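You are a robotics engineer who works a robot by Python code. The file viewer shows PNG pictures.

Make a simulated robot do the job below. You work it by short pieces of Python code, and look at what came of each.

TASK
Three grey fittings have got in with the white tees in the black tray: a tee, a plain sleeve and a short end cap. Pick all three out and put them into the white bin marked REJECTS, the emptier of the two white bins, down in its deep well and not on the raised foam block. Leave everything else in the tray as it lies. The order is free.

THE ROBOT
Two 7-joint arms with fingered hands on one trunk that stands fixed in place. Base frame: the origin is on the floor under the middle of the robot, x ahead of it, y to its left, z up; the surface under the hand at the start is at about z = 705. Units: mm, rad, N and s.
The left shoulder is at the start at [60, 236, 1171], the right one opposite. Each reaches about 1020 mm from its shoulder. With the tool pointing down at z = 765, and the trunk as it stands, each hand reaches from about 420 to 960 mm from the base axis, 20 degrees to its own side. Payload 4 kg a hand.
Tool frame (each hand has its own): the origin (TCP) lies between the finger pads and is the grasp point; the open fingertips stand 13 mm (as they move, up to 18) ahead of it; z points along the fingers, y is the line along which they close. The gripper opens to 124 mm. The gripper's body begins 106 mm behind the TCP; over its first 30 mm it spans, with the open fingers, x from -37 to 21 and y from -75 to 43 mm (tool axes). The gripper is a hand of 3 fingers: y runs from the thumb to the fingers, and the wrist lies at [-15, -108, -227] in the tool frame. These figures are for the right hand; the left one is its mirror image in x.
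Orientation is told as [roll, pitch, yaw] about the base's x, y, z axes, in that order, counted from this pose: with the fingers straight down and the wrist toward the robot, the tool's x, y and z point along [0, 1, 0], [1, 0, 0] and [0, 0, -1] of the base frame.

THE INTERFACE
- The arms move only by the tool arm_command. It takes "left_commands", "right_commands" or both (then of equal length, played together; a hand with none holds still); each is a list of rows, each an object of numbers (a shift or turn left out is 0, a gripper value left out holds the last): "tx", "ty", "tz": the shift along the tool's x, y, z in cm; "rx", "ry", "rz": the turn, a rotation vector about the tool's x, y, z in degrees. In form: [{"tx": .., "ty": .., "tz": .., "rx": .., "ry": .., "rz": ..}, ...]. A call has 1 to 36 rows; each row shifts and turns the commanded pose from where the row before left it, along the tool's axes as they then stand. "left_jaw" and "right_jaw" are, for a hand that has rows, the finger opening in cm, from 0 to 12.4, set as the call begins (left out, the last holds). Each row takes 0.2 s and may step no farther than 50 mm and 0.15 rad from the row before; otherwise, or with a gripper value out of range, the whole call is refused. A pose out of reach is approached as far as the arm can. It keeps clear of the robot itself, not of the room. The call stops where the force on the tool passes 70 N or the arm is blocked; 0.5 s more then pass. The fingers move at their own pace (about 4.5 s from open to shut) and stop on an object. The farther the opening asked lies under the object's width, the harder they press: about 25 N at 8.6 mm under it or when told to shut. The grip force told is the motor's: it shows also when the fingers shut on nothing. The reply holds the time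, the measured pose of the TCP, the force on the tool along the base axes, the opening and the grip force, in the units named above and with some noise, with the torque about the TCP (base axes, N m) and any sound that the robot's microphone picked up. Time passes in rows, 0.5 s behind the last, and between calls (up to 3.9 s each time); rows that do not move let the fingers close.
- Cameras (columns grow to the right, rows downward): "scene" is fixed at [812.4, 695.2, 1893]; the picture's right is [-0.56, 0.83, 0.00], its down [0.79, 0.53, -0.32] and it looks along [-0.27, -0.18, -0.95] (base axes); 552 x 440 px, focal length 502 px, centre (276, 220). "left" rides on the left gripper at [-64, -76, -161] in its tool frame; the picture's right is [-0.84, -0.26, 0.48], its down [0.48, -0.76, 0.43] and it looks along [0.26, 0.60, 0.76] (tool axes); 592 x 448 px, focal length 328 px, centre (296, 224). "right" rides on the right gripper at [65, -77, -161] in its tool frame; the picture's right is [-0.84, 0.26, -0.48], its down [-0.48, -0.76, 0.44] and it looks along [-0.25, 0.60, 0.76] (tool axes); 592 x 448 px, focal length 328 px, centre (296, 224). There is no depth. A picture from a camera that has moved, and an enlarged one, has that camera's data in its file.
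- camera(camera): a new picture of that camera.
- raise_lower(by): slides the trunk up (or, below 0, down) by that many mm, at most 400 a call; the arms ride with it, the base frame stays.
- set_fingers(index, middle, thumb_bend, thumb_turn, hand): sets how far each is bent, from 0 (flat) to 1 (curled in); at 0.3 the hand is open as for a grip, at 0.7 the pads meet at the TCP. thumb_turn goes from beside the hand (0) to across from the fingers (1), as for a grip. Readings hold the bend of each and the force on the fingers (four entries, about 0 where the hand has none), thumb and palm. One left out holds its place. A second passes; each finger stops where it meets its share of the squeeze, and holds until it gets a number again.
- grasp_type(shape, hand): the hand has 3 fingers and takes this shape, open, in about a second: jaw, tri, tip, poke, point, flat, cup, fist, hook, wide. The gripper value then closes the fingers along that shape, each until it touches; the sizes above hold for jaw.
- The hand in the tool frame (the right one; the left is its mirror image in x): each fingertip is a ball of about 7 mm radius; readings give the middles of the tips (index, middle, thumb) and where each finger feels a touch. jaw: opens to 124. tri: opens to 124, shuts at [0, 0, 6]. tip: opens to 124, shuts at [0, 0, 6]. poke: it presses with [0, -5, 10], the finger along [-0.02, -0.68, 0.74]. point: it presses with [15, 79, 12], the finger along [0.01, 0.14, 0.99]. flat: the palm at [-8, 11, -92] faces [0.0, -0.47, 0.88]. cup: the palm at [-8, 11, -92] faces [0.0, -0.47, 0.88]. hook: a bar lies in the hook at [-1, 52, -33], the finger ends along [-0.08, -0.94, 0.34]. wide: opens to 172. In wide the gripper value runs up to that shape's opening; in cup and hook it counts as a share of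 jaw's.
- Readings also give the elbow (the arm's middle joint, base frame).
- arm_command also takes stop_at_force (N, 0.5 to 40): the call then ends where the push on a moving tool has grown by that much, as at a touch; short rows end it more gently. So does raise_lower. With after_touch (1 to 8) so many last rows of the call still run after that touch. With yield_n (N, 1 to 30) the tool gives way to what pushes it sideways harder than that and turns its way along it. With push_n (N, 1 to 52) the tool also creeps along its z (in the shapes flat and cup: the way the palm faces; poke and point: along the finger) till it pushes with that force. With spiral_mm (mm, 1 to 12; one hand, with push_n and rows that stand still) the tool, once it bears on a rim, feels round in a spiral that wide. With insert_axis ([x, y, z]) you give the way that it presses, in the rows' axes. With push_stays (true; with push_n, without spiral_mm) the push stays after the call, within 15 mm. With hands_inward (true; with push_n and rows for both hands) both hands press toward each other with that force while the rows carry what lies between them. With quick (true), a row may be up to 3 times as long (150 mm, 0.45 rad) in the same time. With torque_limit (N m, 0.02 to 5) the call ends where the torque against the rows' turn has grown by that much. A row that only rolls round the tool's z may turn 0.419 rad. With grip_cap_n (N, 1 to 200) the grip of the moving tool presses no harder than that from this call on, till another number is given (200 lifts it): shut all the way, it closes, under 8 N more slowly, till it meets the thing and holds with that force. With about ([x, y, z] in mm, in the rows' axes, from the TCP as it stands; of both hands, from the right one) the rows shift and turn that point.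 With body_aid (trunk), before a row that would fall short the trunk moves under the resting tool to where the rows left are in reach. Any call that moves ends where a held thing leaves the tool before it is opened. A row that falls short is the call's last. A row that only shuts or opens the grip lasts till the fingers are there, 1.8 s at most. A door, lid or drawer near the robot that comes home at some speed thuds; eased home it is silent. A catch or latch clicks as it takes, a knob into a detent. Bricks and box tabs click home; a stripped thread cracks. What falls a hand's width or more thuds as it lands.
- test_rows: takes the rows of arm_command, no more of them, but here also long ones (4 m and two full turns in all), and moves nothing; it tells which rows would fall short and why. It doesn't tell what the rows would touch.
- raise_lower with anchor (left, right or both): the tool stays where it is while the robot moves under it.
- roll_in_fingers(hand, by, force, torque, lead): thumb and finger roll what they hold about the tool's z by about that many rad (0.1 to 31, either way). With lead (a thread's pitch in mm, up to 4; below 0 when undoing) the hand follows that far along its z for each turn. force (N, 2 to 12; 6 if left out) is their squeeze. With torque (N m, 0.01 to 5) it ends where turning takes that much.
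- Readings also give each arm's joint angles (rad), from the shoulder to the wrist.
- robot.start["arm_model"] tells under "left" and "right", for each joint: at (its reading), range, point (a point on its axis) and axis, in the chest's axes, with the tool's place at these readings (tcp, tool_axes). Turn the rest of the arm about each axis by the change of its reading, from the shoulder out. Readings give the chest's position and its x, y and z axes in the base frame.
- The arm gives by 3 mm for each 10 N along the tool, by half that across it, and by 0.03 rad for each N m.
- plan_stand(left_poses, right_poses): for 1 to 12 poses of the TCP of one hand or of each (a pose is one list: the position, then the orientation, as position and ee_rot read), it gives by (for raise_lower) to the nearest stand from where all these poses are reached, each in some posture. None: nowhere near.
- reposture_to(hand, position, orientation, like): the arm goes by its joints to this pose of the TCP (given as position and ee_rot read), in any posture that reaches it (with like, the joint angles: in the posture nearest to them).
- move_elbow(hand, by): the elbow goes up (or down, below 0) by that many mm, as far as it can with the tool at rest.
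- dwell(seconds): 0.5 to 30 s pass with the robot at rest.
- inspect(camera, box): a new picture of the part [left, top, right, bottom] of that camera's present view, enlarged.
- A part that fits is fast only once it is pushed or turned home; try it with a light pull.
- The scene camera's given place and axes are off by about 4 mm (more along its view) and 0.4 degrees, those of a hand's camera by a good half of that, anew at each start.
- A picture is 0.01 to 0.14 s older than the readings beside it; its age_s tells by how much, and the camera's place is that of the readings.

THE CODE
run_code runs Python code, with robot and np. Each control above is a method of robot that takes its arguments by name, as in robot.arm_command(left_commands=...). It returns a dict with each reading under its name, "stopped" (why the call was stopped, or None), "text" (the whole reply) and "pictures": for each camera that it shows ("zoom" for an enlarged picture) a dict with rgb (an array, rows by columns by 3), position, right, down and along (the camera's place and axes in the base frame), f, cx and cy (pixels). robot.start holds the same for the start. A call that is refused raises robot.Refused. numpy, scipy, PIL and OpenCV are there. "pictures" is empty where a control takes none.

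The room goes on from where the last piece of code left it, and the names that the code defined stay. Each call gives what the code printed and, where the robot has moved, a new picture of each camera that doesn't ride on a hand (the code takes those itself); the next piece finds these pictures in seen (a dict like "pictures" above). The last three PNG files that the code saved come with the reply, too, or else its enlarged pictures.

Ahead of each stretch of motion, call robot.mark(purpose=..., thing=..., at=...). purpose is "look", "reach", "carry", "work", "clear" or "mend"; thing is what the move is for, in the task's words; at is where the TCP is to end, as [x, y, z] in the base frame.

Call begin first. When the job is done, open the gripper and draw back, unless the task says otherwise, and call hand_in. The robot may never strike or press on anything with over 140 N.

Request:
begin()

```text
The code runs in /workdir/runs/start0.
t: 0.0
left_position: [461.6, 501.6, 1212.9]
left_ee_rot: [-0.003, 0.002, 0.001]
left_force: [0.6, 0.5, -0.4]
left_moment: [0.01, 0.03, 0.04]
left_gripper_width: 123.6
left_grasp_force: 0.0
left_shape: jaw
left_bend: [0.3, 0.3, 0.3, 0.98]
left_finger forces: [0.0, 0.1, 0.0, 0.0, 0.1, 0.1]
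left_fingertips: [[-7.5, 69.7, 4.7], [8.8, 68.4, 4.9], [0.0, -69.0, 2.0]]
left_joint angles: [0.236, -0.185, -0.248, 1.984, 0.002, 0.614, -0.616]
left_elbow: [24.1, 375.4, 1543.5]
right_position: [595.7, 99.6, 1137.9]
right_ee_rot: [-0.002, 0.003, 0.0]
right_force: [-0.6, 0.3, -1.1]
right_moment: [-0.01, -0.01, -0.05]
right_gripper_width: 123.6
right_grasp_force: 0.0
right_shape: jaw
right_bend: [0.3, 0.3, 0.3, 0.98]
right_finger forces: [0.1, 0.0, 0.0, 0.1, 0.0, 0.0]
right_fingertips: [[8.1, 68.5, 4.8], [-9.4, 68.1, 5.4], [0.3, -69.4, 1.2]]
right_joint angles: [-0.866, 0.632, -0.215, 1.703, -0.892, 0.691, 1.265]
right_elbow: [235.3, -153.6, 1518.6]
trunk travel left (down, up): [-534.0, 56.0]
chest position: [0.5, 2.2, 1170.3]
chest axes: [[1.0, 0.0004, -0.0013], [-0.0004, 1.0, -0.0012], [0.0013, 0.0012, 1.0]]
at 0 s; pictures: scene
```

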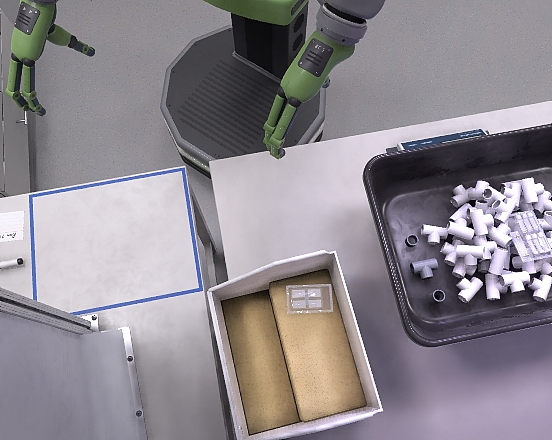

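```python
from PIL import Image
print(robot.start.keys())
def save(p,name,scale=1):
    im=Image.fromarray(np.asarray(p['rgb']).astype('uint8'))
    if scale!=1: im=im.resize((int(im.width*scale),int(im.height*scale)),Image.LANCZOS)
    im.save(name)
P0={}
for c in ['scene','left','right']:
    r=robot.camera(camera=c)
    p=r['pictures'][c]; P0[c]=p
    print(c,{k:v for k,v in p.items() if k!='rgb'})
    save(p,c+'.png',2)
print(robot.start['arm_model'])
```

```text
dict_keys(['stopped', 'text', 't', 'left_position', 'left_ee_rot', 'left_force', 'left_moment', 'left_gripper_width', 'left_grasp_force', 'left_shape', 'left_bend', 'left_finger forces', 'left_fingertips', 'left_joint angles', 'left_elbow', 'right_position', 'right_ee_rot', 'right_force', 'right_moment', 'right_gripper_width', 'right_grasp_force', 'right_shape', 'right_bend', 'right_finger forces', 'right_fingertips', 'right_joint angles', 'right_elbow', 'trunk travel left (down, up)', 'chest position', 'chest axes', 'pictures', 'arm_model'])
scene {'position': array([ 812.4,  695.2, 1893. ]), 'right': array([-0.5579,  0.8299,  0.    ]), 'down': array([ 0.785 ,  0.5277, -0.3246]), 'along': array([-0.2694, -0.1811, -0.9459]), 'f': 502.3, 'cx': 276.0, 'cy': 220.0, 'age_s': 0.091}
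left {'position': array([ 385. ,  437.1, 1375.3]), 'right': array([-0.2561, -0.8381, -0.4818]), 'down': array([-0.7606,  0.4823, -0.4345]), 'along': array([ 0.5964,  0.2552, -0.761 ]), 'f': 328.4, 'cx': 296.0, 'cy': 224.0, 'age_s': 0.087}
right {'position': array([ 516.4,  164.7, 1298.7]), 'right': array([ 0.2582, -0.8368,  0.4827]), 'down': array([-0.7601, -0.4843, -0.4332]), 'along': array([ 0.5963, -0.2551, -0.7612]), 'f': 328.4, 'cx': 296.0, 'cy': 224.0, 'age_s': 0.08}
{'left': {'at': [0.23579, -0.18483, -0.24801, 1.98496, 0.00105, 0.61436, -0.61523], 'range': [[-2.25147, 2.25147], [-1.46608, 2.05949], [-2.56563, 2.56563], [0.03491, 2.56563], [-2.86234, 2.86234], [-2.00713, 2.00713], [-3.00197, 3.00197]], 'point': [[58.7, 175.3, -161.1], [58.5, 234.1, 0.7], [37.0, 269.4, 112.6], [21.1, 371.0, 374.1], [131.5, 429.1, 364.3], [350.8, 513.4, 271.5], [393.0, 513.5, 215.7]], 'axis': [[-0.0012, 0.3417, 0.9398], [-0.2331, 0.9138, -0.3326], [0.1799, -0.2956, -0.9382], [-0.4605, 0.8175, -0.3459], [-0.8682, -0.3336, 0.3675], [-0.4607, 0.817, -0.3468], [-0.603, -0.0014, 0.7977]], 'slides': [False, False, False, False, False, False, False], 'tcp': [458.7, 498.7, 44.9], 'tool_axes': [[-0.0004, 1.0, 0.0015], [1.0, 0.0004, 0.0015], [0.0015, 0.0015, -1.0]]}, 'right': {'at': [-0.86568, 0.63111, -0.2138, 1.70327, -0.89221, 0.6908, 1.26571], 'range': [[-2.25147, 2.25147], [-1.46608, 2.05949], [-2.56563, 2.56563], [0.03491, 2.56563], [-2.86234, 2.86234], [-2.00713, 2.00713], [-3.00197, 3.00197]], 'point': [[58.7, -177.8, -161.5], [58.5, -237.1, 0.1], [104.0, -219.9, 109.0], [236.5, -154.9, 348.2], [328.2, -73.6, 322.5], [484.1, 80.1, 196.6], [526.3, 80.2, 140.8]], 'axis': [[0.0012, 0.3441, -0.939], [-0.7618, 0.6086, 0.222], [0.3813, 0.1441, 0.9132], [-0.6333, 0.7603, 0.1444], [0.6173, 0.6088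, -0.4984], [-0.761, 0.301, -0.5748], [0.6031, 0.0015, -0.7977]], 'slides': [False, False, False, False, False, False, False], 'tcp': [592.1, 95.6, -29.9], 'tool_axes': [[-0.0004, 1.0, 0.0016], [1.0, 0.0004, 0.0016], [0.0016, 0.0016, -1.0]]}}
at 0 s; pictures: scene.png, left.png, right.png
```

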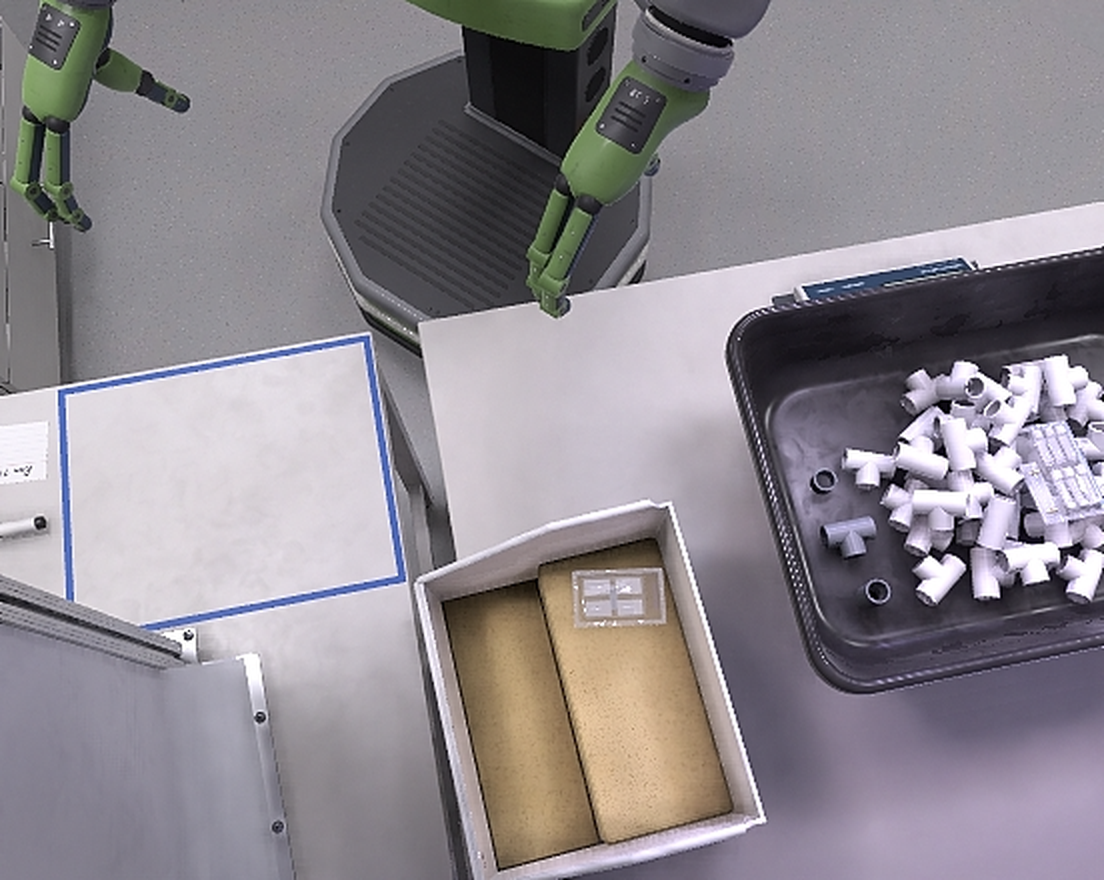

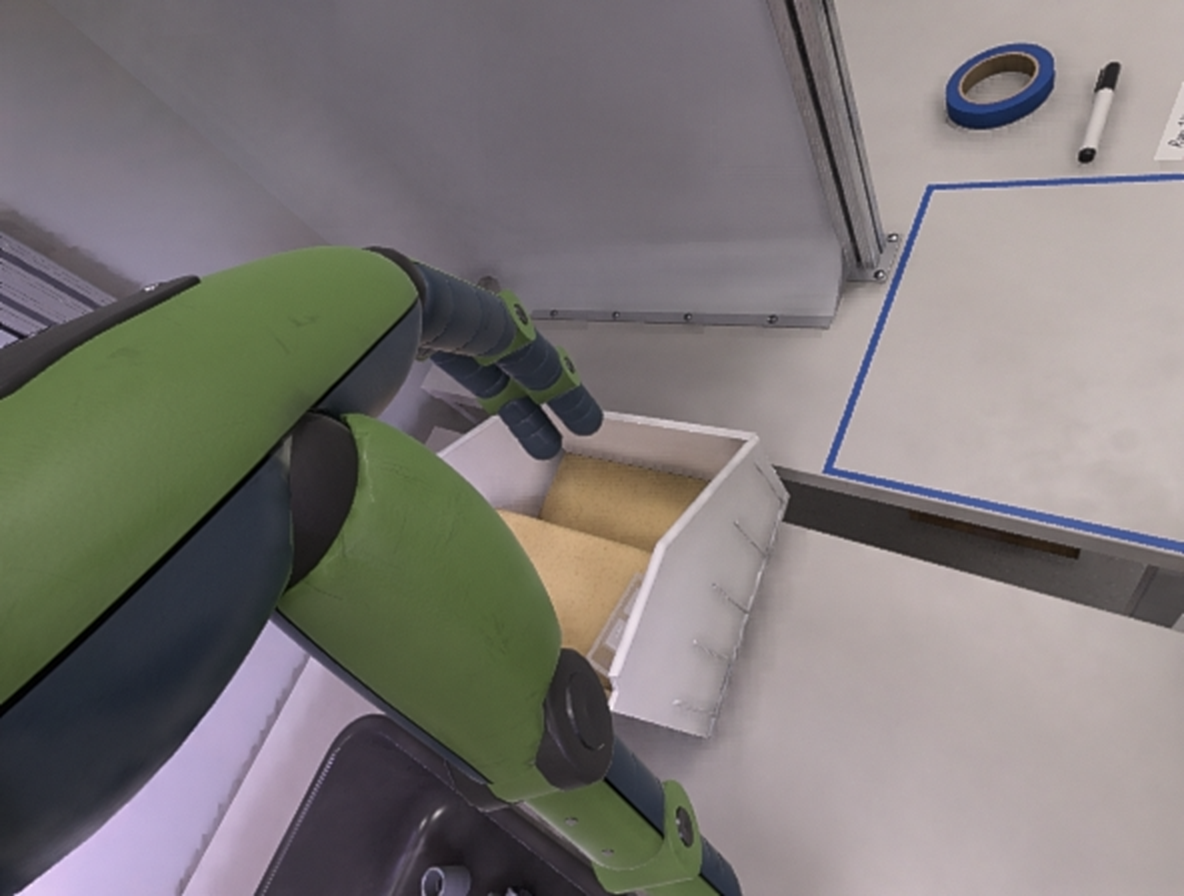

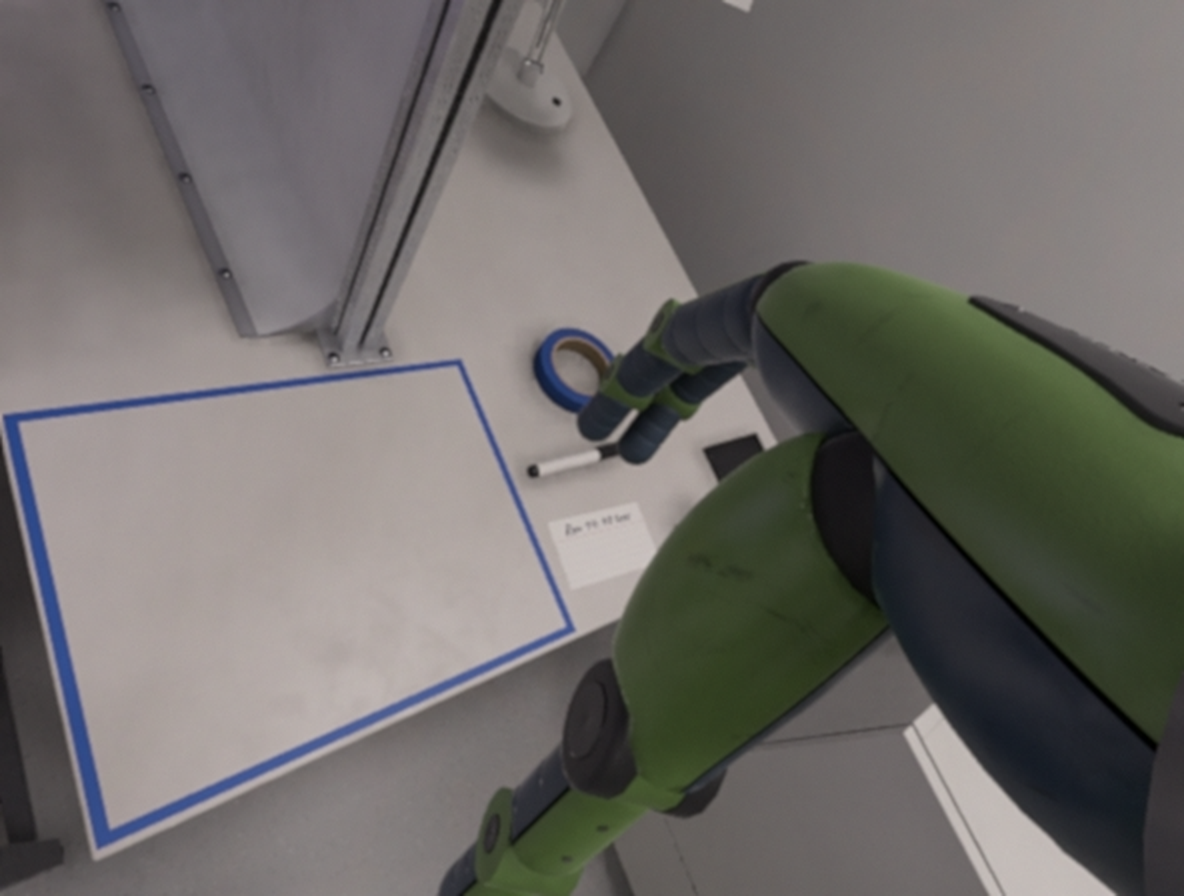

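```python
Z={}
def zoom(c,box,name,scale=1):
    r=robot.inspect(camera=c,box=box)
    p=r['pictures']['zoom']; save(p,name+'.png',scale); Z[name]=p
    print(name,p['rgb'].shape,{k:v for k,v in p.items() if k!='rgb'})
    return p
zoom('scene',[390,220,480,320],'z1')
zoom('scene',[195,240,395,440],'z2')
zoom('scene',[352,110,552,360],'z3')
```

```text
z1 (440, 552, 3) {'position': array([ 812.4,  695.2, 1893. ]), 'right': array([-0.5579,  0.8299,  0.    ]), 'down': array([ 0.785 ,  0.5277, -0.3246]), 'along': array([-0.2694, -0.1811, -0.9459]), 'f': 2210.3, 'cx': -423.6, 'cy': -0.0, 'age_s': 0.091}
z2 (440, 552, 3) {'position': array([ 812.4,  695.2, 1893. ]), 'right': array([-0.5579,  0.8299,  0.    ]), 'down': array([ 0.785 ,  0.5277, -0.3246]), 'along': array([-0.2694, -0.1811, -0.9459]), 'f': 1105.1, 'cx': 234.2, 'cy': -44.0, 'age_s': 0.091}
z3 (440, 552, 3) {'position': array([ 812.4,  695.2, 1893. ]), 'right': array([-0.5579,  0.8299,  0.    ]), 'down': array([ 0.785 ,  0.5277, -0.3246]), 'along': array([-0.2694, -0.1811, -0.9459]), 'f': 884.1, 'cx': 66.2, 'cy': 193.6, 'age_s': 0.091}
at 0 s; pictures: z1.png, z2.png, z3.png
```

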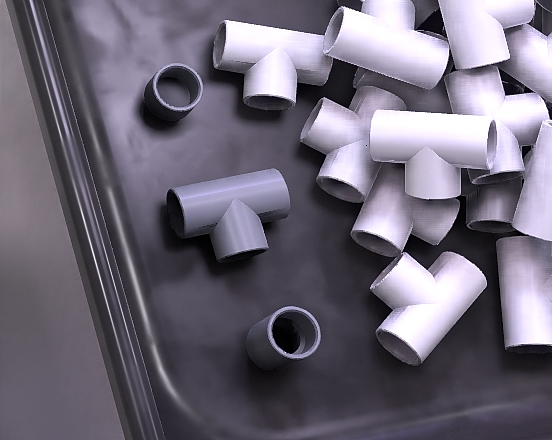

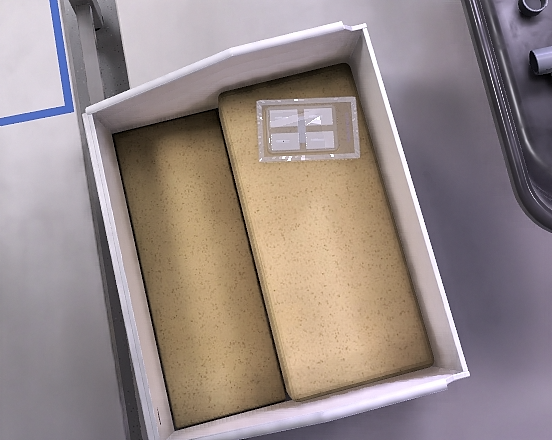

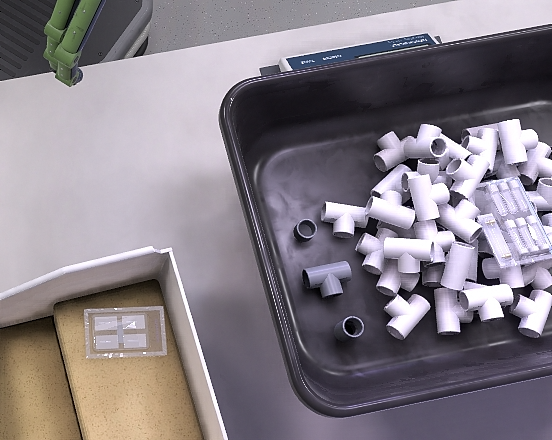

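```python
np.set_printoptions(precision=1,suppress=True)
def ray(p,u,v):
    d=np.array(p['along'])+np.array(p['right'])*(u-p['cx'])/p['f']+np.array(p['down'])*(v-p['cy'])/p['f']
    return np.array(p['position'],float),d/np.linalg.norm(d)
def onz(p,u,v,z):
    o,d=ray(p,u,v); return o+d*(z-o[2])/d[2]
def proj(p,X):
    d=np.array(X,float)-p['position']; w=d@p['along']
    return np.array([p['cx']+p['f']*(d@p['right'])/w,p['cy']+p['f']*(d@p['down'])/w])
def tri(*obs):
    A=np.zeros((3,3));b=np.zeros(3);R=[]
    for p,u,v in obs:
        o,d=ray(p,u,v);M=np.eye(3)-np.outer(d,d);A+=M;b+=M@o;R.append((o,M))
    X=np.linalg.solve(A,b)
    return X,[round(float(np.linalg.norm(M@(X-o))),1) for o,M in R]
S=P0['scene'];L=P0['left'];R_=P0['right']
print('bin rim corner A',tri((S,208,290),(L,376.5,217.5)))
print('bin rim kink',tri((S,274,262),(L,330,273)))
print('bin rim near',tri((S,325,251),(L,307,338)))
print('tape corner',tri((S,202,290),(L,414,236),(R_,4,208.5)))
print('tape corner2',tri((S,184.5,169),(R_,52,421)))
print('tape corner3',tri((S,31,196),(R_,286,314.5)))
print('tray corner', onz(S,420,345,705),onz(S,420,345,855))
print('sleeve',tri((Z['z1'],294,333),(L,218,441)))
for n,(u,v) in dict(cap=(177,86),tee=(229,200),sleeve=(294,333)).items():
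    print(n,[onz(Z['z1'],u,v,z) for z in (710,735,760)])
for n,(u,v) in dict(A=(86,111),B=(362,24),C=(468,375),D=(152,440)).items():
    print(n,[onz(Z['z2'],u,v,z) for z in (850,900)])
for n,(u,v) in dict(a=(114,133),b=(217,110),c=(288,400),d=(174,430)).items():
    print(n,[onz(Z['z2'],u,v,z) for z in (710,740)])
for n,(u,v) in dict(a=(210,161),b=(552,102),c=(226,280)).items():
    print(n,[onz(S,u,v,z) for z in (705,)])
zoom('left',[190,170,410,390],'z4')
zoom('left',[130,348,330,448],'z5')
zoom('scene',[380,115,500,165],'z6')
```

```text
bin rim corner A (array([722.6, 461.7, 839.8]), [0.2, 0.2])
bin rim kink (array([614.1, 557.5, 936. ]), [0.3, 0.3])
bin rim near (array([539.1, 626.9, 931.4]), [1.3, 1.3])
tape corner (array([718.7, 419.9, 711.3]), [1.5, 2.7, 1.6])
tape corner2 (array([493.9, 197.2, 715.5]), [0.8, 0.8])
tape corner3 (array([766.8, -76.5, 712.2]), [3.5, 3.5])
tray corner [541.6 912.9 705. ] [575.8 885.4 855. ]
sleeve (array([468.9, 868.2, 857.4]), [2.7, 2.7])
cap [array([330.5, 775.3, 710. ]), array([340.7, 773.7, 735. ]), array([350.9, 772. , 760. ])]
tee [array([372. , 830.7, 710. ]), array([381.3, 827.8, 735. ]), array([390.6, 824.9, 760. ])]
sleeve [array([417.3, 894.8, 710. ]), array([425.6, 890.6, 735. ]), array([434. , 886.4, 760. ])]
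A [array([723.5, 465.5, 850. ]), array([727.8, 476.5, 900. ])]
B [array([504. , 638.3, 850. ]), array([518.8, 641.1, 900. ])]
C [array([724.8, 885. , 850. ]), array([729. , 875.9, 900. ])]
D [array([923.5, 684. , 850. ]), array([918.2, 684.5, 900. ])]
a [array([714. , 473.7, 710. ]), array([716.5, 479.3, 740. ])]
b [array([631.8, 551.4, 710. ]), array([636.4, 555. , 740. ])]
c [array([833.1, 773.6, 710. ]), array([832.6, 771.6, 740. ])]
d [array([918.9, 695.2, 710. ]), array([916.2, 695.2, 740. ])]
a [array([435.1, 234.4, 705. ])]
b [array([-226.3,  901.4,  705. ])]
c [array([667.5, 453.1, 705. ])]
z4 (448, 592, 3) {'position': array([ 385. ,  437.1, 1375.3]), 'right': array([-0.3, -0.8, -0.5]), 'down': array([-0.8,  0.5, -0.4]), 'along': array([ 0.6,  0.3, -0.8]), 'f': 668.7, 'cx': 287.9, 'cy': 110.0, 'age_s': 0.087}
z5 (448, 592, 3) {'position': array([ 385. ,  437.1, 1375.3]), 'right': array([-0.3, -0.8, -0.5]), 'down': array([-0.8,  0.5, -0.4]), 'along': array([ 0.6,  0.3, -0.8]), 'f': 972.0, 'cx': 491.4, 'cy': -215.0, 'age_s': 0.087}
z6 (440, 552, 3) {'position': array([ 812.4,  695.2, 1893. ]), 'right': array([-0.6,  0.8,  0. ]), 'down': array([ 0.8,  0.5, -0.3]), 'along': array([-0.3, -0.2, -0.9]), 'f': 2310.7, 'cx': -478.4, 'cy': 588.0, 'age_s': 0.091}
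at 0 s; pictures: z4.png, z5.png, z6.png
```

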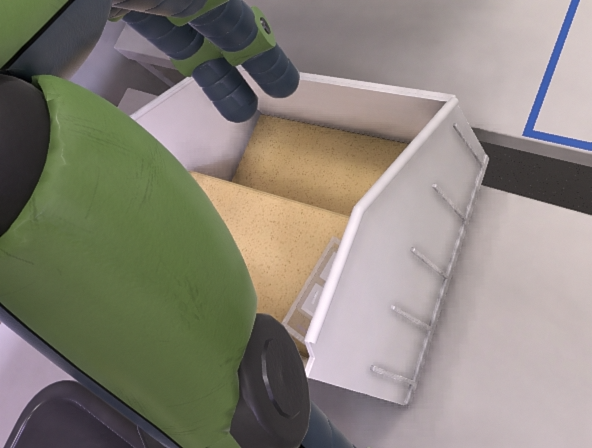

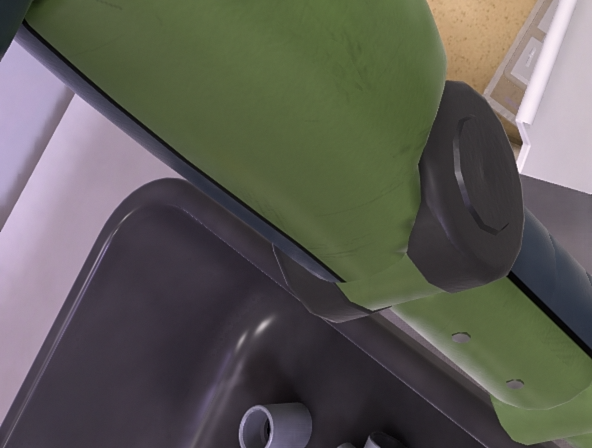

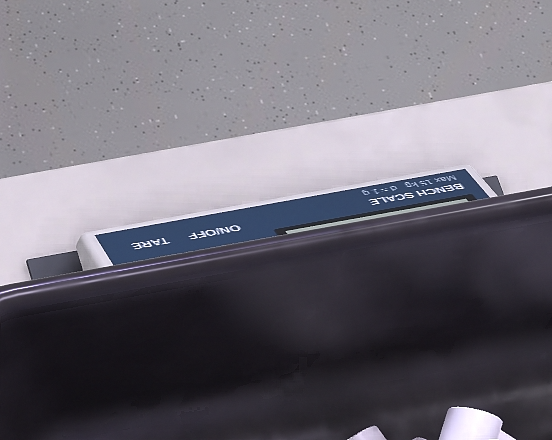

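```python
zoom('scene',[215,370,305,440],'z7',2)
zoom('left',[190,160,290,240],'z8',2)
zoom('scene',[195,270,285,370],'z9',2)
```

```text
z7 (440, 552, 3) {'position': array([ 812.4,  695.2, 1893. ]), 'right': array([-0.6,  0.8,  0. ]), 'down': array([ 0.8,  0.5, -0.3]), 'along': array([-0.3, -0.2, -0.9]), 'f': 3081.0, 'cx': 374.1, 'cy': -909.3, 'age_s': 0.091}
z8 (448, 592, 3) {'position': array([ 385. ,  437.1, 1375.3]), 'right': array([-0.3, -0.8, -0.5]), 'down': array([-0.8,  0.5, -0.4]), 'along': array([ 0.6,  0.3, -0.8]), 'f': 1838.9, 'cx': 609.6, 'cy': 358.4, 'age_s': 0.087}
z9 (440, 552, 3) {'position': array([ 812.4,  695.2, 1893. ]), 'right': array([-0.6,  0.8,  0. ]), 'down': array([ 0.8,  0.5, -0.3]), 'along': array([-0.3, -0.2, -0.9]), 'f': 2210.3, 'cx': 434.4, 'cy': -220.0, 'age_s': 0.091}
at 0 s; pictures: z7.png, z8.png, z9.png
```

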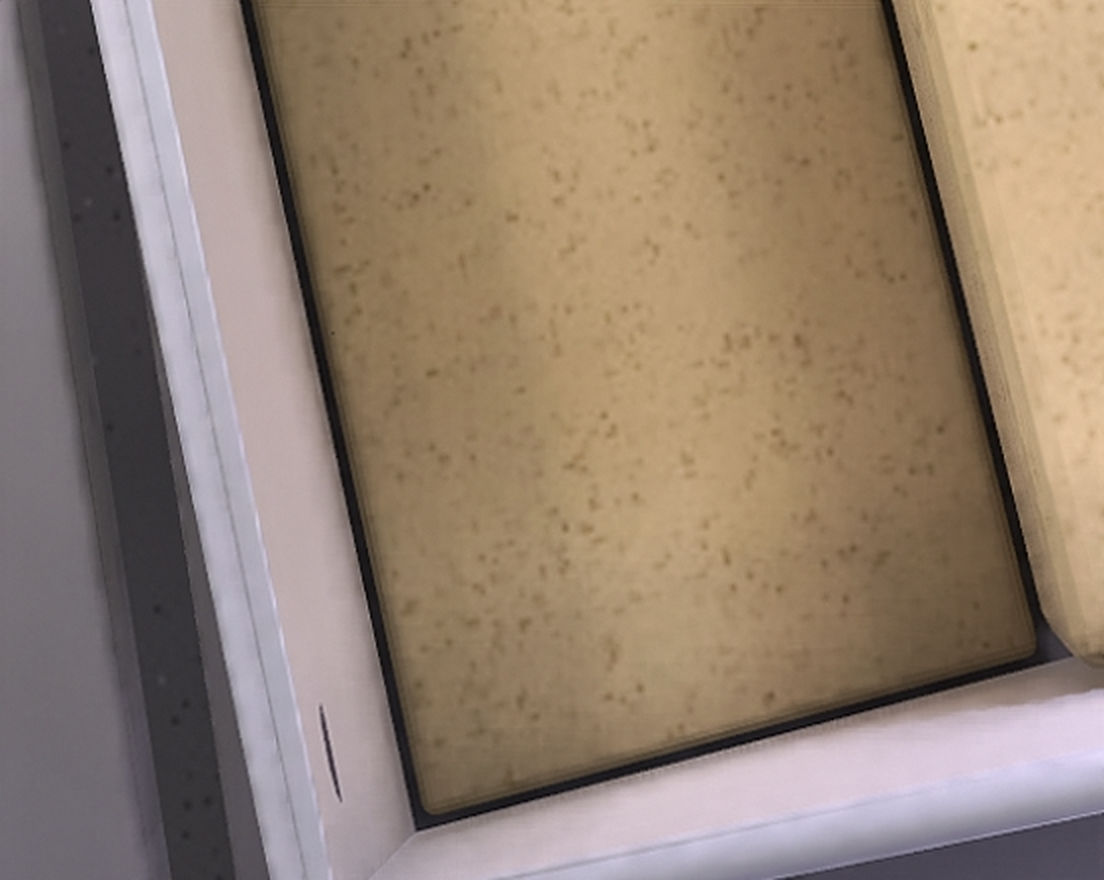

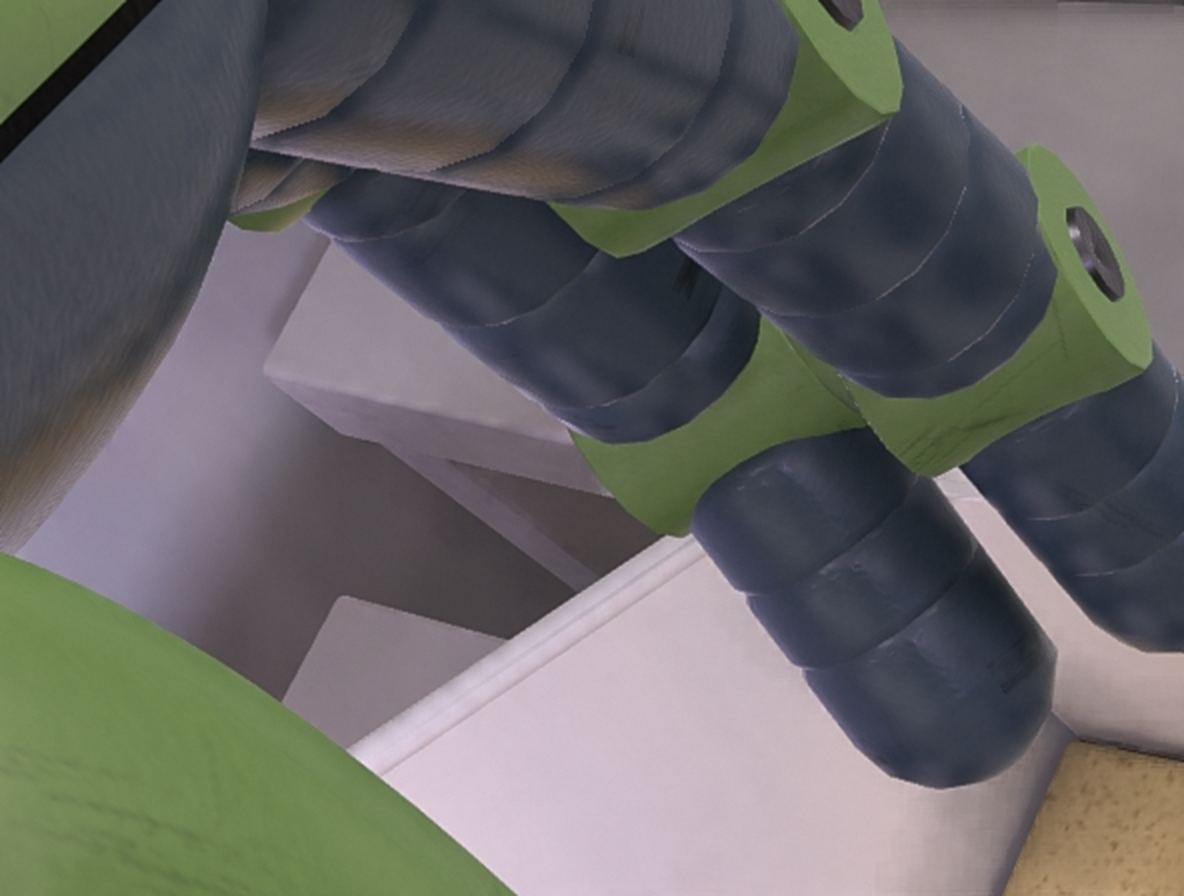

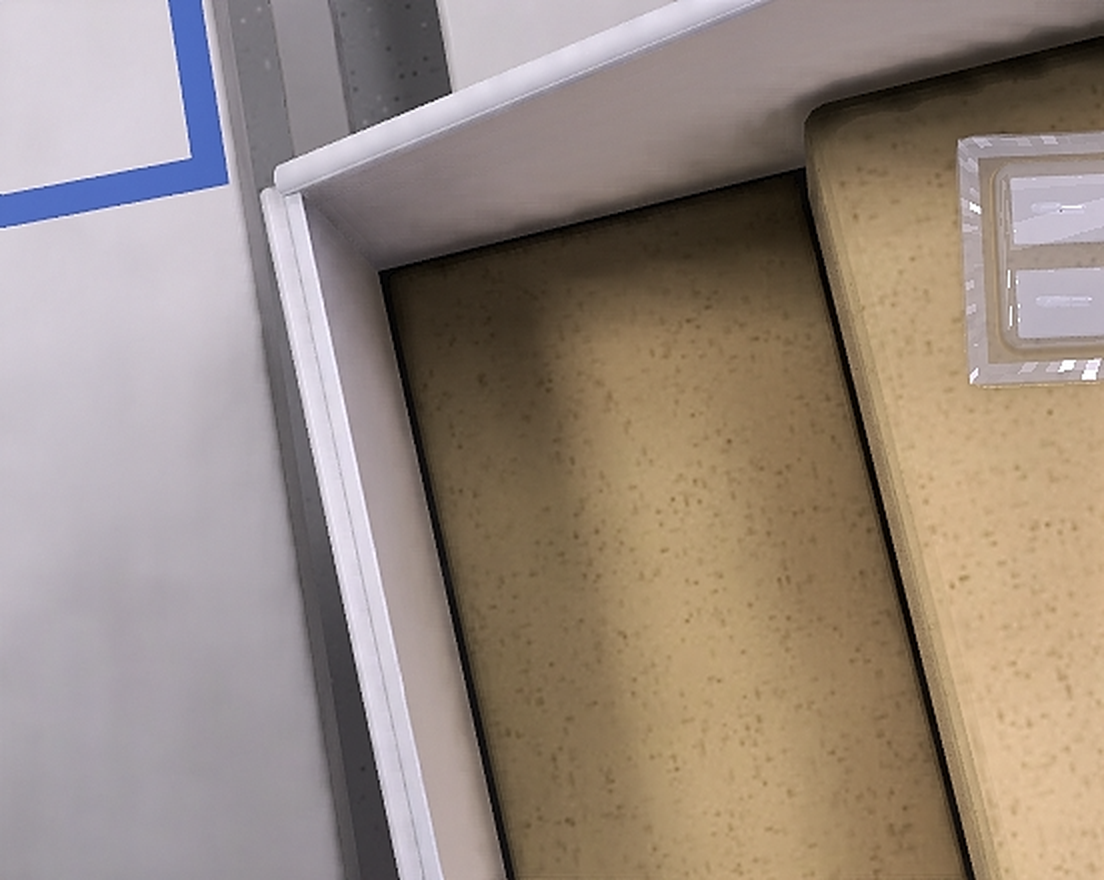

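```python
print('well far corner',tri((Z['z7'],209,414),(Z['z8'],536,370)))
print('sleeve top',tri((Z['z1'],294,333),(Z['z5'],256,428)))
zoom('left',[190,408,280,448],'z10',2)
zoom('scene',[395,225,465,310],'z11',2)
zoom('scene',[355,145,505,355],'z12',2)
```

```text
well far corner (array([918.5, 696.1, 715.2]), [0.3, 0.3])
sleeve top (array([469.4, 868.1, 860.7]), [2.0, 2.0])
z10 (448, 592, 3) {'position': array([ 385. ,  437.1, 1375.3]), 'right': array([-0.3, -0.8, -0.5]), 'down': array([-0.8,  0.5, -0.4]), 'along': array([ 0.6,  0.3, -0.8]), 'f': 2159.9, 'cx': 697.2, 'cy': -1025.4, 'age_s': 0.087}
z11 (440, 552, 3) {'position': array([ 812.4,  695.2, 1893. ]), 'right': array([-0.6,  0.8,  0. ]), 'down': array([ 0.8,  0.5, -0.3]), 'along': array([-0.3, -0.2, -0.9]), 'f': 2600.3, 'cx': -521.2, 'cy': -25.9, 'age_s': 0.091}
z12 (440, 552, 3) {'position': array([ 812.4,  695.2, 1893. ]), 'right': array([-0.6,  0.8,  0. ]), 'down': array([ 0.8,  0.5, -0.3]), 'along': array([-0.3, -0.2, -0.9]), 'f': 1052.5, 'cx': -26.3, 'cy': 157.1, 'age_s': 0.091}
at 0 s; pictures: z10.png, z11.png, z12.png
```

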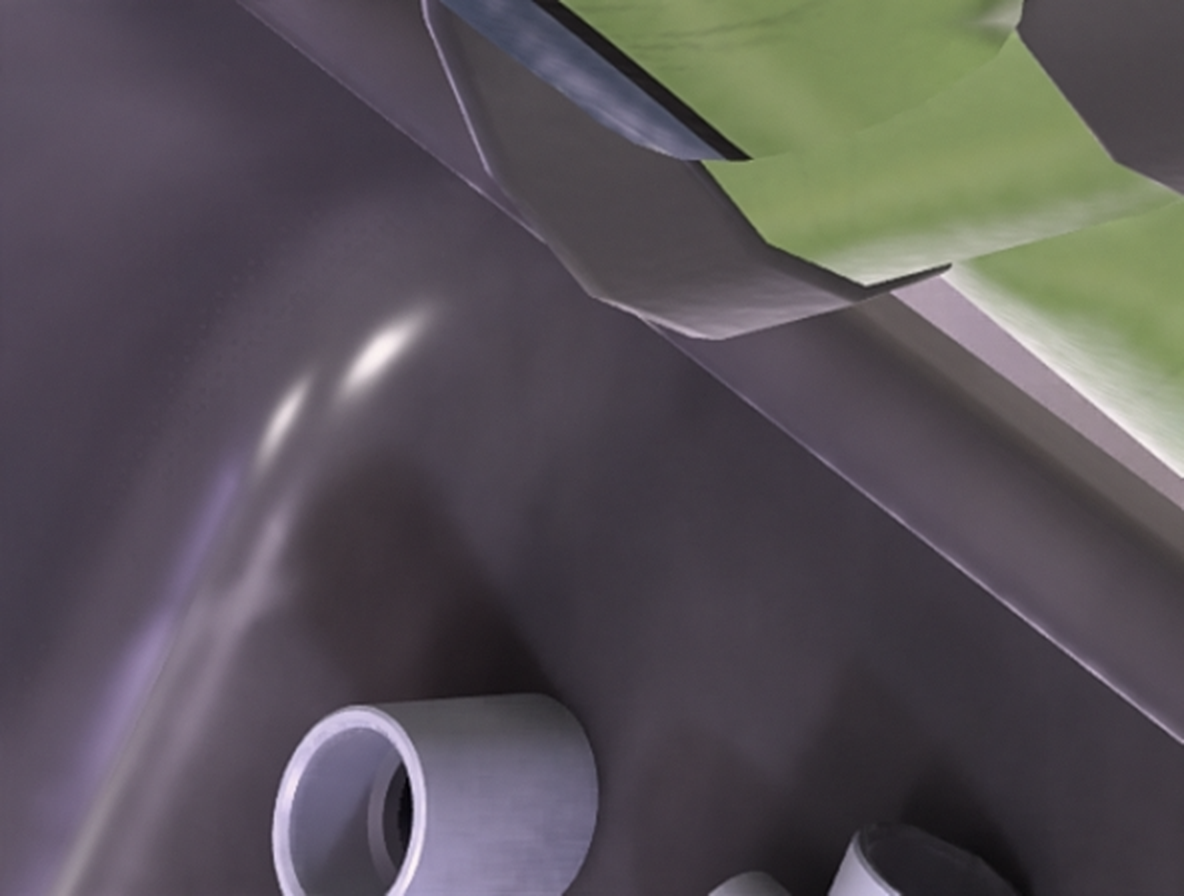

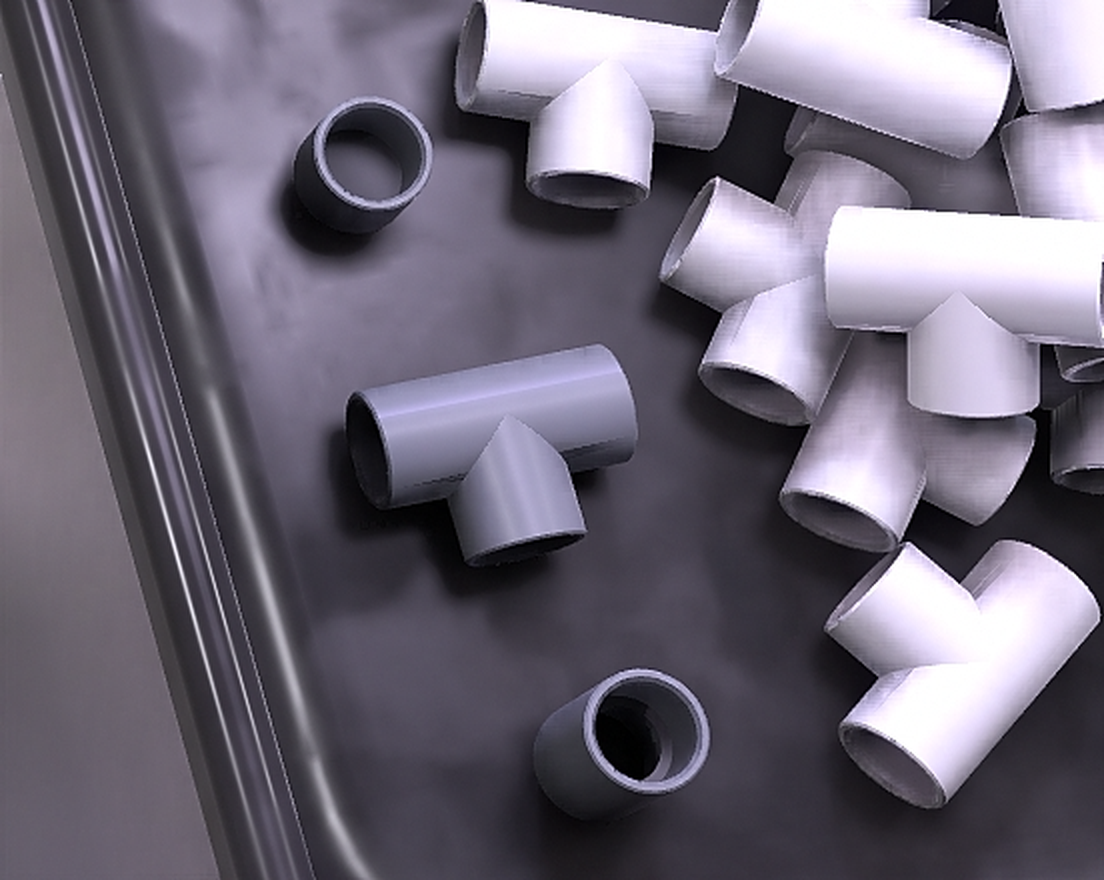

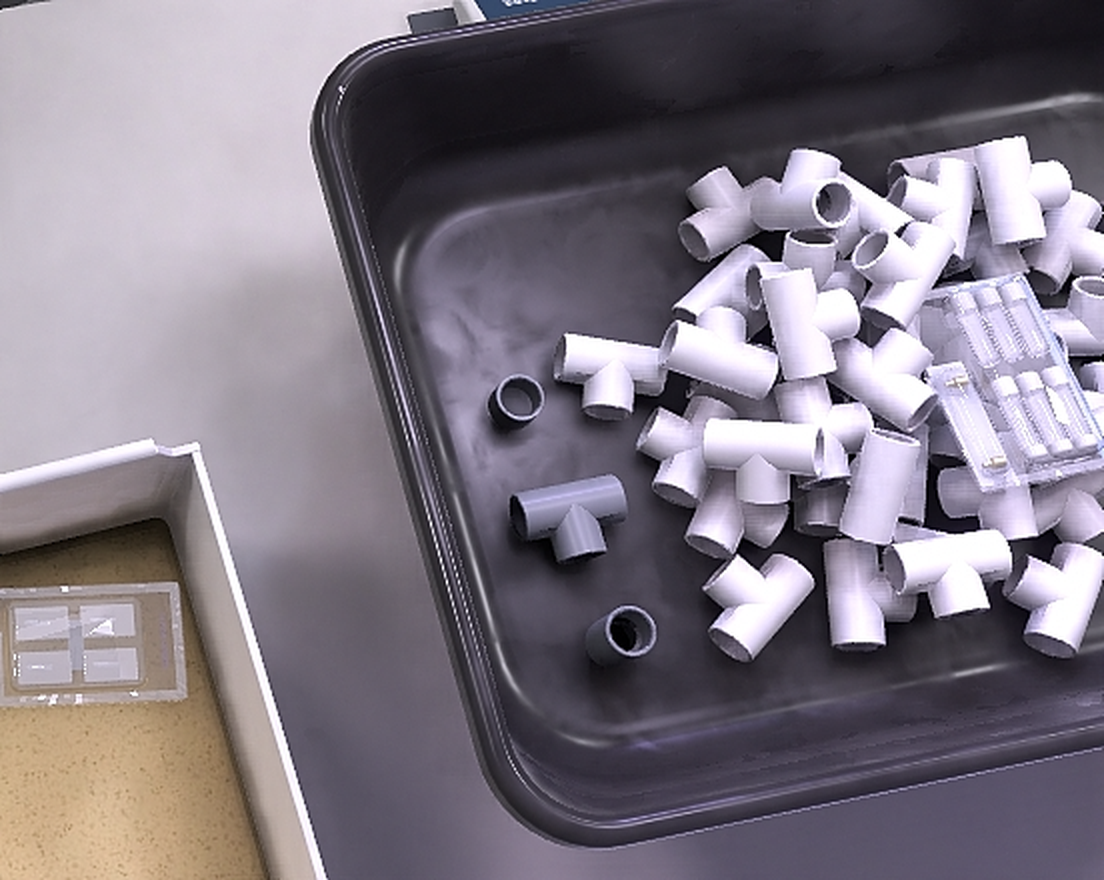

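```python
z10,z11,z12,z5=Z['z10'],Z['z11'],Z['z12'],Z['z5']
print('sleeve top',tri((z11,646.5/2,732/2),(z10,349/2,822/2)))
def plane(p,a,b):
    o,d1=ray(p,*a);_,d2=ray(p,*b);n=np.cross(d1,d2);return o,n/np.linalg.norm(n)
def onplane(p,u,v,pl):
    o,d=ray(p,u,v);return o+d*((pl[0]-o)@pl[1])/(d@pl[1])
# inner edge of side rim
pl=plane(z10,(238/2,0),(1184/2,742/2))
for uv in [(75/2,0),(315/2,880/2)]: print('side rim inner',onplane(z11,*uv,pl))
# far rim outer
pl=plane(z5,(100,228),(0,425))
for uv in [(640/2,843/2),(1104/2,750/2)]: print('far rim outer',onplane(z12,*uv,pl))
for z in (800,810,820,825,830): print(z,'sleeve bottom',onz(z11,594/2,760/2,z),onz(z10,525/2,803/2,z),'cap bottom',onz(z11,352/2,177/2,z))
for z in (835,840,845,850): print(z,'cap top',onz(z11,373/2,153/2,z), np.linalg.norm(onz(z11,313/2,153/2,z)-onz(z11,433/2,153/2,z)))
print('sleeve dia',np.linalg.norm(onz(z11,584/2,732/2,860)-onz(z11,710/2,732/2,860)))
for z in (833,):
  for n,uv in dict(e1=(369,450),e2=(614,403),br=(526,549),apex=(508,416)).items(): print(n,onz(z11,uv[0]/2,uv[1]/2,z+(13 if n=='apex' else 0)))
```

```text
sleeve top (array([468.4, 868.8, 859.3]), [1.4, 1.4])
side rim inner [394.9 697.9 854.2]
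side rim inner [536.5 826.  883.3]
far rim outer [576.2 902.5 944.1]
far rim outer [ 424.1 1056.   941.6]
800 sleeve bottom [458.8 873.3 800. ] [473.  886.2 800. ] cap bottom [374.8 768.8 800. ]
810 sleeve bottom [462.  871.7 810. ] [471.5 878.4 810. ] cap bottom [378.8 768.1 810. ]
820 sleeve bottom [465.3 870.1 820. ] [469.9 870.6 820. ] cap bottom [382.8 767.4 820. ]
825 sleeve bottom [466.9 869.2 825. ] [469.2 866.7 825. ] cap bottom [384.8 767.1 825. ]
830 sleeve bottom [468.5 868.4 830. ] [468.4 862.8 830. ] cap bottom [386.8 766.8 830. ]
835 cap top [381.6 767.5 835. ] 25.464525650866726
840 cap top [383.7 767.2 840. ] 25.344182902044064
845 cap top [385.7 766.9 845. ] 25.22384015322144
850 cap top [387.7 766.5 850. ] 25.10349740439878
sleeve dia 25.15760395978694
e1 [438.1 798.3 833. ]
e2 [400.7 836.  833. ]
br [438.4 835.5 833. ]
apex [420.4 817.4 846. ]
at 0 s; pictures: none, as the robot has not moved
```

```python
from scipy.spatial.transform import Rotation as Rot, Slerp
R0=np.array([[0,1,0],[1,0,0],[0,0,-1]],float).T
def Rm(rpy): return Rot.from_euler('xyz',rpy).as_matrix()@R0
U=np.array([1,1,0])/2**.5; V=np.array([-1,1,0])/2**.5; EZ=np.array([0,0,1.])
def uv(X): return np.array([X@U,X@V,X[2]])
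state=dict(robot.start)
def upd(r):
    global state
    state.update({k:v for k,v in r.items() if k!='pictures'}); return r
def cur(): return np.array(state['left_position'],float),Rm(state['left_ee_rot'])
def rounded(pts,rad):
    pts=[np.array(p,float) for p in pts]; out=[pts[0]]
    for i in range(1,len(pts)-1):
        a,b,c=pts[i-1],pts[i],pts[i+1]
        rr=rad[i-1] if hasattr(rad,'__len__') else rad
        la=np.linalg.norm(a-b);lc=np.linalg.norm(c-b)
        ra=min(rr,la*(1 if i==1 else .5));rc=min(rr,lc*(1 if i==len(pts)-2 else .5))
        p0=b+(a-b)/la*ra;p2=b+(c-b)/lc*rc
        for t in np.linspace(0,1,25): out.append((1-t)**2*p0+2*t*(1-t)*b+t*t*p2)
    out.append(pts[-1]);return np.array(out)
def plan(pts,rpy,vmax=42,acc=12,rad=70,start=None,rot_span=(0,1),nmin=1):
    p0,Ra=start if start is not None else cur()
    C=rounded([p0]+list(pts),rad); s=np.r_[0,np.cumsum(np.linalg.norm(np.diff(C,axis=0),axis=1))]; Lt=s[-1]
    Rb=Rm(rpy); sl=Slerp([0,1],Rot.from_matrix([Ra,Rb]))
    n=nmin
    while True:
        st=np.array([min(vmax,acc*(i+.7),acc*(n-i-.3)) for i in range(n)])
        if st.sum()>=Lt:
            fr=np.cumsum(st)/st.sum()
            P=np.stack([np.interp(fr*Lt,s,C[:,k]) for k in range(3)],1)
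            Rs=sl(np.clip((fr-rot_span[0])/(rot_span[1]-rot_span[0]),0,1)).as_matrix()
            rows=[];p,R=p0,Ra;ok=True
            for q,Q in zip(P,Rs):
                t=R.T@(q-p)/10; w=Rot.from_matrix(R.T@Q).as_rotvec()
                if np.linalg.norm(w)>.135: ok=False
                w=np.degrees(w); rows.append(dict(tx=float(t[0]),ty=float(t[1]),tz=float(t[2]),rx=float(w[0]),ry=float(w[1]),rz=float(w[2]))); p,R=q,Q
            if ok: return rows,P
        n+=1
def show(r):
    print('stopped:',r['stopped'])
    print('\n'.join(l for l in r['text'].split('\n') if not l.startswith(('right_','chest axes'))))
def go(pts,rpy,jaw=None,extra={},**kw):
    rows,P=plan(pts,rpy,**kw)
    a=dict(left_commands=rows,**extra)
    if jaw is not None:a['left_jaw']=jaw
    r=upd(robot.arm_command(**a)); show(r); return r
def snap(c,name,scale=2):
    p=robot.camera(camera=c)['pictures'][c]; Z[name]=p; save(p,name+'.png',scale); return p
print('side rim inner',uv(onz(z11,37,0,945)),uv(onz(z11,157,440,945)),'outer',uv(onz(z11,110,440,940)))
print('near rim',uv(onz(z12,250,16,945)),'far rim inner',uv(onz(z12,400,391,945)))
print('floor edge side',uv(onz(z11,120,220,824)),'far',uv(onz(z12,400,352,826)))
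print('white tee end',uv(onz(z11,236,25,835)),'branch',uv(onz(z11,264,92,835)))
for n,(u,v,z) in dict(a=(114,133,718),b=(217,110,720),c=(286,399,720),d=(174,430,716)).items(): print(n,onz(Z['z2'],u,v,z),uv(onz(Z['z2'],u,v,z)))
pl=plane(Z['z4'],(192,171),(350,216))
print('block edge',onplane(Z['z2'],226,110,pl),onplane(Z['z2'],296,390,pl))
SL=np.array([468.4,868.8,859.3]); y45=[0,0,np.pi/4]
rows,P=plan([[SL[0],SL[1],1110],[SL[0],SL[1],850]],y45,rad=200,rot_span=(0,.7));print(len(rows))
print(robot.test_rows(left_commands=rows)['text'])
print(robot.plan_stand(left_poses=[[468,868,850,0,0,.785],[385,767,842,0,0,.785],[775,625,745,0,0,.83],[815,670,745,0,0,.83]]))
```

```text
side rim inner [798.3 188.1 945. ] [969.7 187.  945. ] outer [965.8 171.5 940. ]
near rim [653.7 279.  945. ] far rim inner [1034.   307.7  945. ]
floor edge side [865.3 231.5 824. ] far [993.1 369.2 826. ]
white tee end [794.5 300.  835. ] branch [825.5 303.2 835. ]
a [714.7 475.2 718. ] [ 841.4 -169.3  718. ]
b [633.3 552.6 720. ] [838.6 -57.1 720. ]
c [833.3 770.8 720. ] [1134.2  -44.2  720. ]
d [918.4 695.2 716. ] [1141.  -157.8  716. ]
block edge [646.1 573.9 835.7] [820.  766.9 832.4]
18
every row is in reach
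left fingertips at the last pose, as now bent (base frame): [[523.0, 912.0, 848.0], [511.0, 924.0, 848.0], [420.0, 820.0, 850.0]]
{'stopped': None, 'text': 'by: None', 'by': None, 'pictures': {}}
at 0 s; pictures: scene
```

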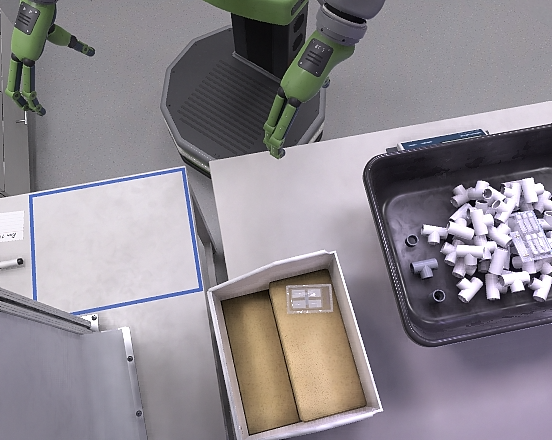

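```python
Wa=np.array([714.7,475.2,0]);Wd=np.array([918.4,695.2,0]);Wb=np.array([633.3,552.6,0])
BU=(Wd-Wa)/np.linalg.norm(Wd-Wa);BV=np.array([-BU[1],BU[0],0]);byaw=np.arctan2(BU[1],BU[0]);print(np.degrees(byaw),(Wb-Wa)@BV,(np.array([646.1,573.9,0])-Wa)@BV,(np.array([722.6,461.7,0])-Wa)@BV,(np.array([614.1,557.5,0])-Wa)@BV)
def well(a,b,z): return Wa+BU*a+BV*b+EZ*z
for a in (90,120,150,180,210):
    for z in (745,):
        for pitch in (-.2,0,.2):
            X=well(a,57,z)
            print(a,z,pitch,X,robot.plan_stand(left_poses=[[*map(float,X),0,pitch,float(byaw)]])['by'])
for a in (120,150,180):
    X=well(a,57,745)
    rows,P=plan([well(a,57,1050),X],[0,0,byaw],rad=100,rot_span=(0,.5))
    print(a,len(rows),robot.test_rows(left_commands=rows)['text'])
```

```text
47.20311749808589 112.31428699956797 117.39332095314957 -14.968676612300214 129.73167694317053
90 745 -0.2 [734. 580. 745.] -100.0
90 745 0 [734. 580. 745.] -200.0
90 745 0.2 [734. 580. 745.] -100.0
120 745 -0.2 [754.4 602.  745. ] -200.0
120 745 0 [754.4 602.  745. ] -200.0
120 745 0.2 [754.4 602.  745. ] -100.0
150 745 -0.2 [774.8 624.  745. ] -200.0
150 745 0 [774.8 624.  745. ] -200.0
150 745 0.2 [774.8 624.  745. ] None
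180 745 -0.2 [795.2 646.  745. ] -200.0
180 745 0 [795.2 646.  745. ] None
180 745 0.2 [795.2 646.  745. ] None
210 745 -0.2 [815.5 668.  745. ] -200.0
210 745 0 [815.5 668.  745. ] None
210 745 0.2 [815.5 668.  745. ] None
120 19 every row is in reach
left fingertips at the last pose, as now bent (base frame): [[807.0, 647.0, 742.0], [795.0, 659.0, 742.0], [708.0, 551.0, 745.0]]
150 19 every row is in reach
left fingertips at the last pose, as now bent (base frame): [[828.0, 669.0, 742.0], [815.0, 681.0, 742.0], [728.0, 573.0, 745.0]]
180 20 every row is in reach
left fingertips at the last pose, as now bent (base frame): [[848.0, 691.0, 743.0], [835.0, 702.0, 743.0], [748.0, 595.0, 745.0]]
at 0 s; pictures: scene
```

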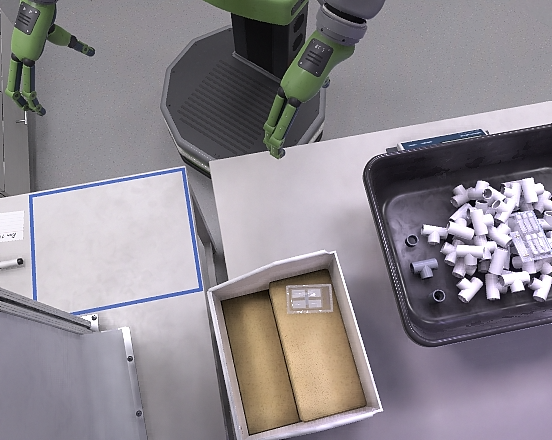

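```python
robot.mark(purpose='reach',thing='grey plain sleeve',at=[468.4,868.8,852])
r=go([[SL[0],SL[1],1110],[SL[0],SL[1],975]],y45,jaw=5.0,rad=200,rot_span=(0,.9))
snap('left','h1')
```

```text
stopped: None
t: 4.5
left_position: [467.8, 871.0, 977.7]
left_ee_rot: [0.004, -0.006, 0.782]
left_force: [0.6, -0.8, -0.7]
left_moment: [-0.01, 0.01, -0.01]
left_gripper_width: 49.3
left_grasp_force: 0.0
left_shape: jaw
left_bend: [0.54, 0.54, 0.54, 1.0]
left_finger forces: [0.0, 0.0, 0.0, 0.1, 0.1, 0.1]
left_fingertips: [[-7.8, 31.7, 5.1], [8.2, 31.5, 5.1], [-0.1, -32.6, 6.5]]
left_joint angles: [0.761, 0.593, -0.41, 1.349, 0.66, 0.354, -0.819]
left_elbow: [234.9, 512.8, 1397.1]
left joints allow a turn about the tool's z of: [1.222, -1.92]
trunk travel left (down, up): [-534.0, 56.0]
chest position: [2.3, 2.0, 1170.6]
at 4 s; pictures: scene, h1.png
```

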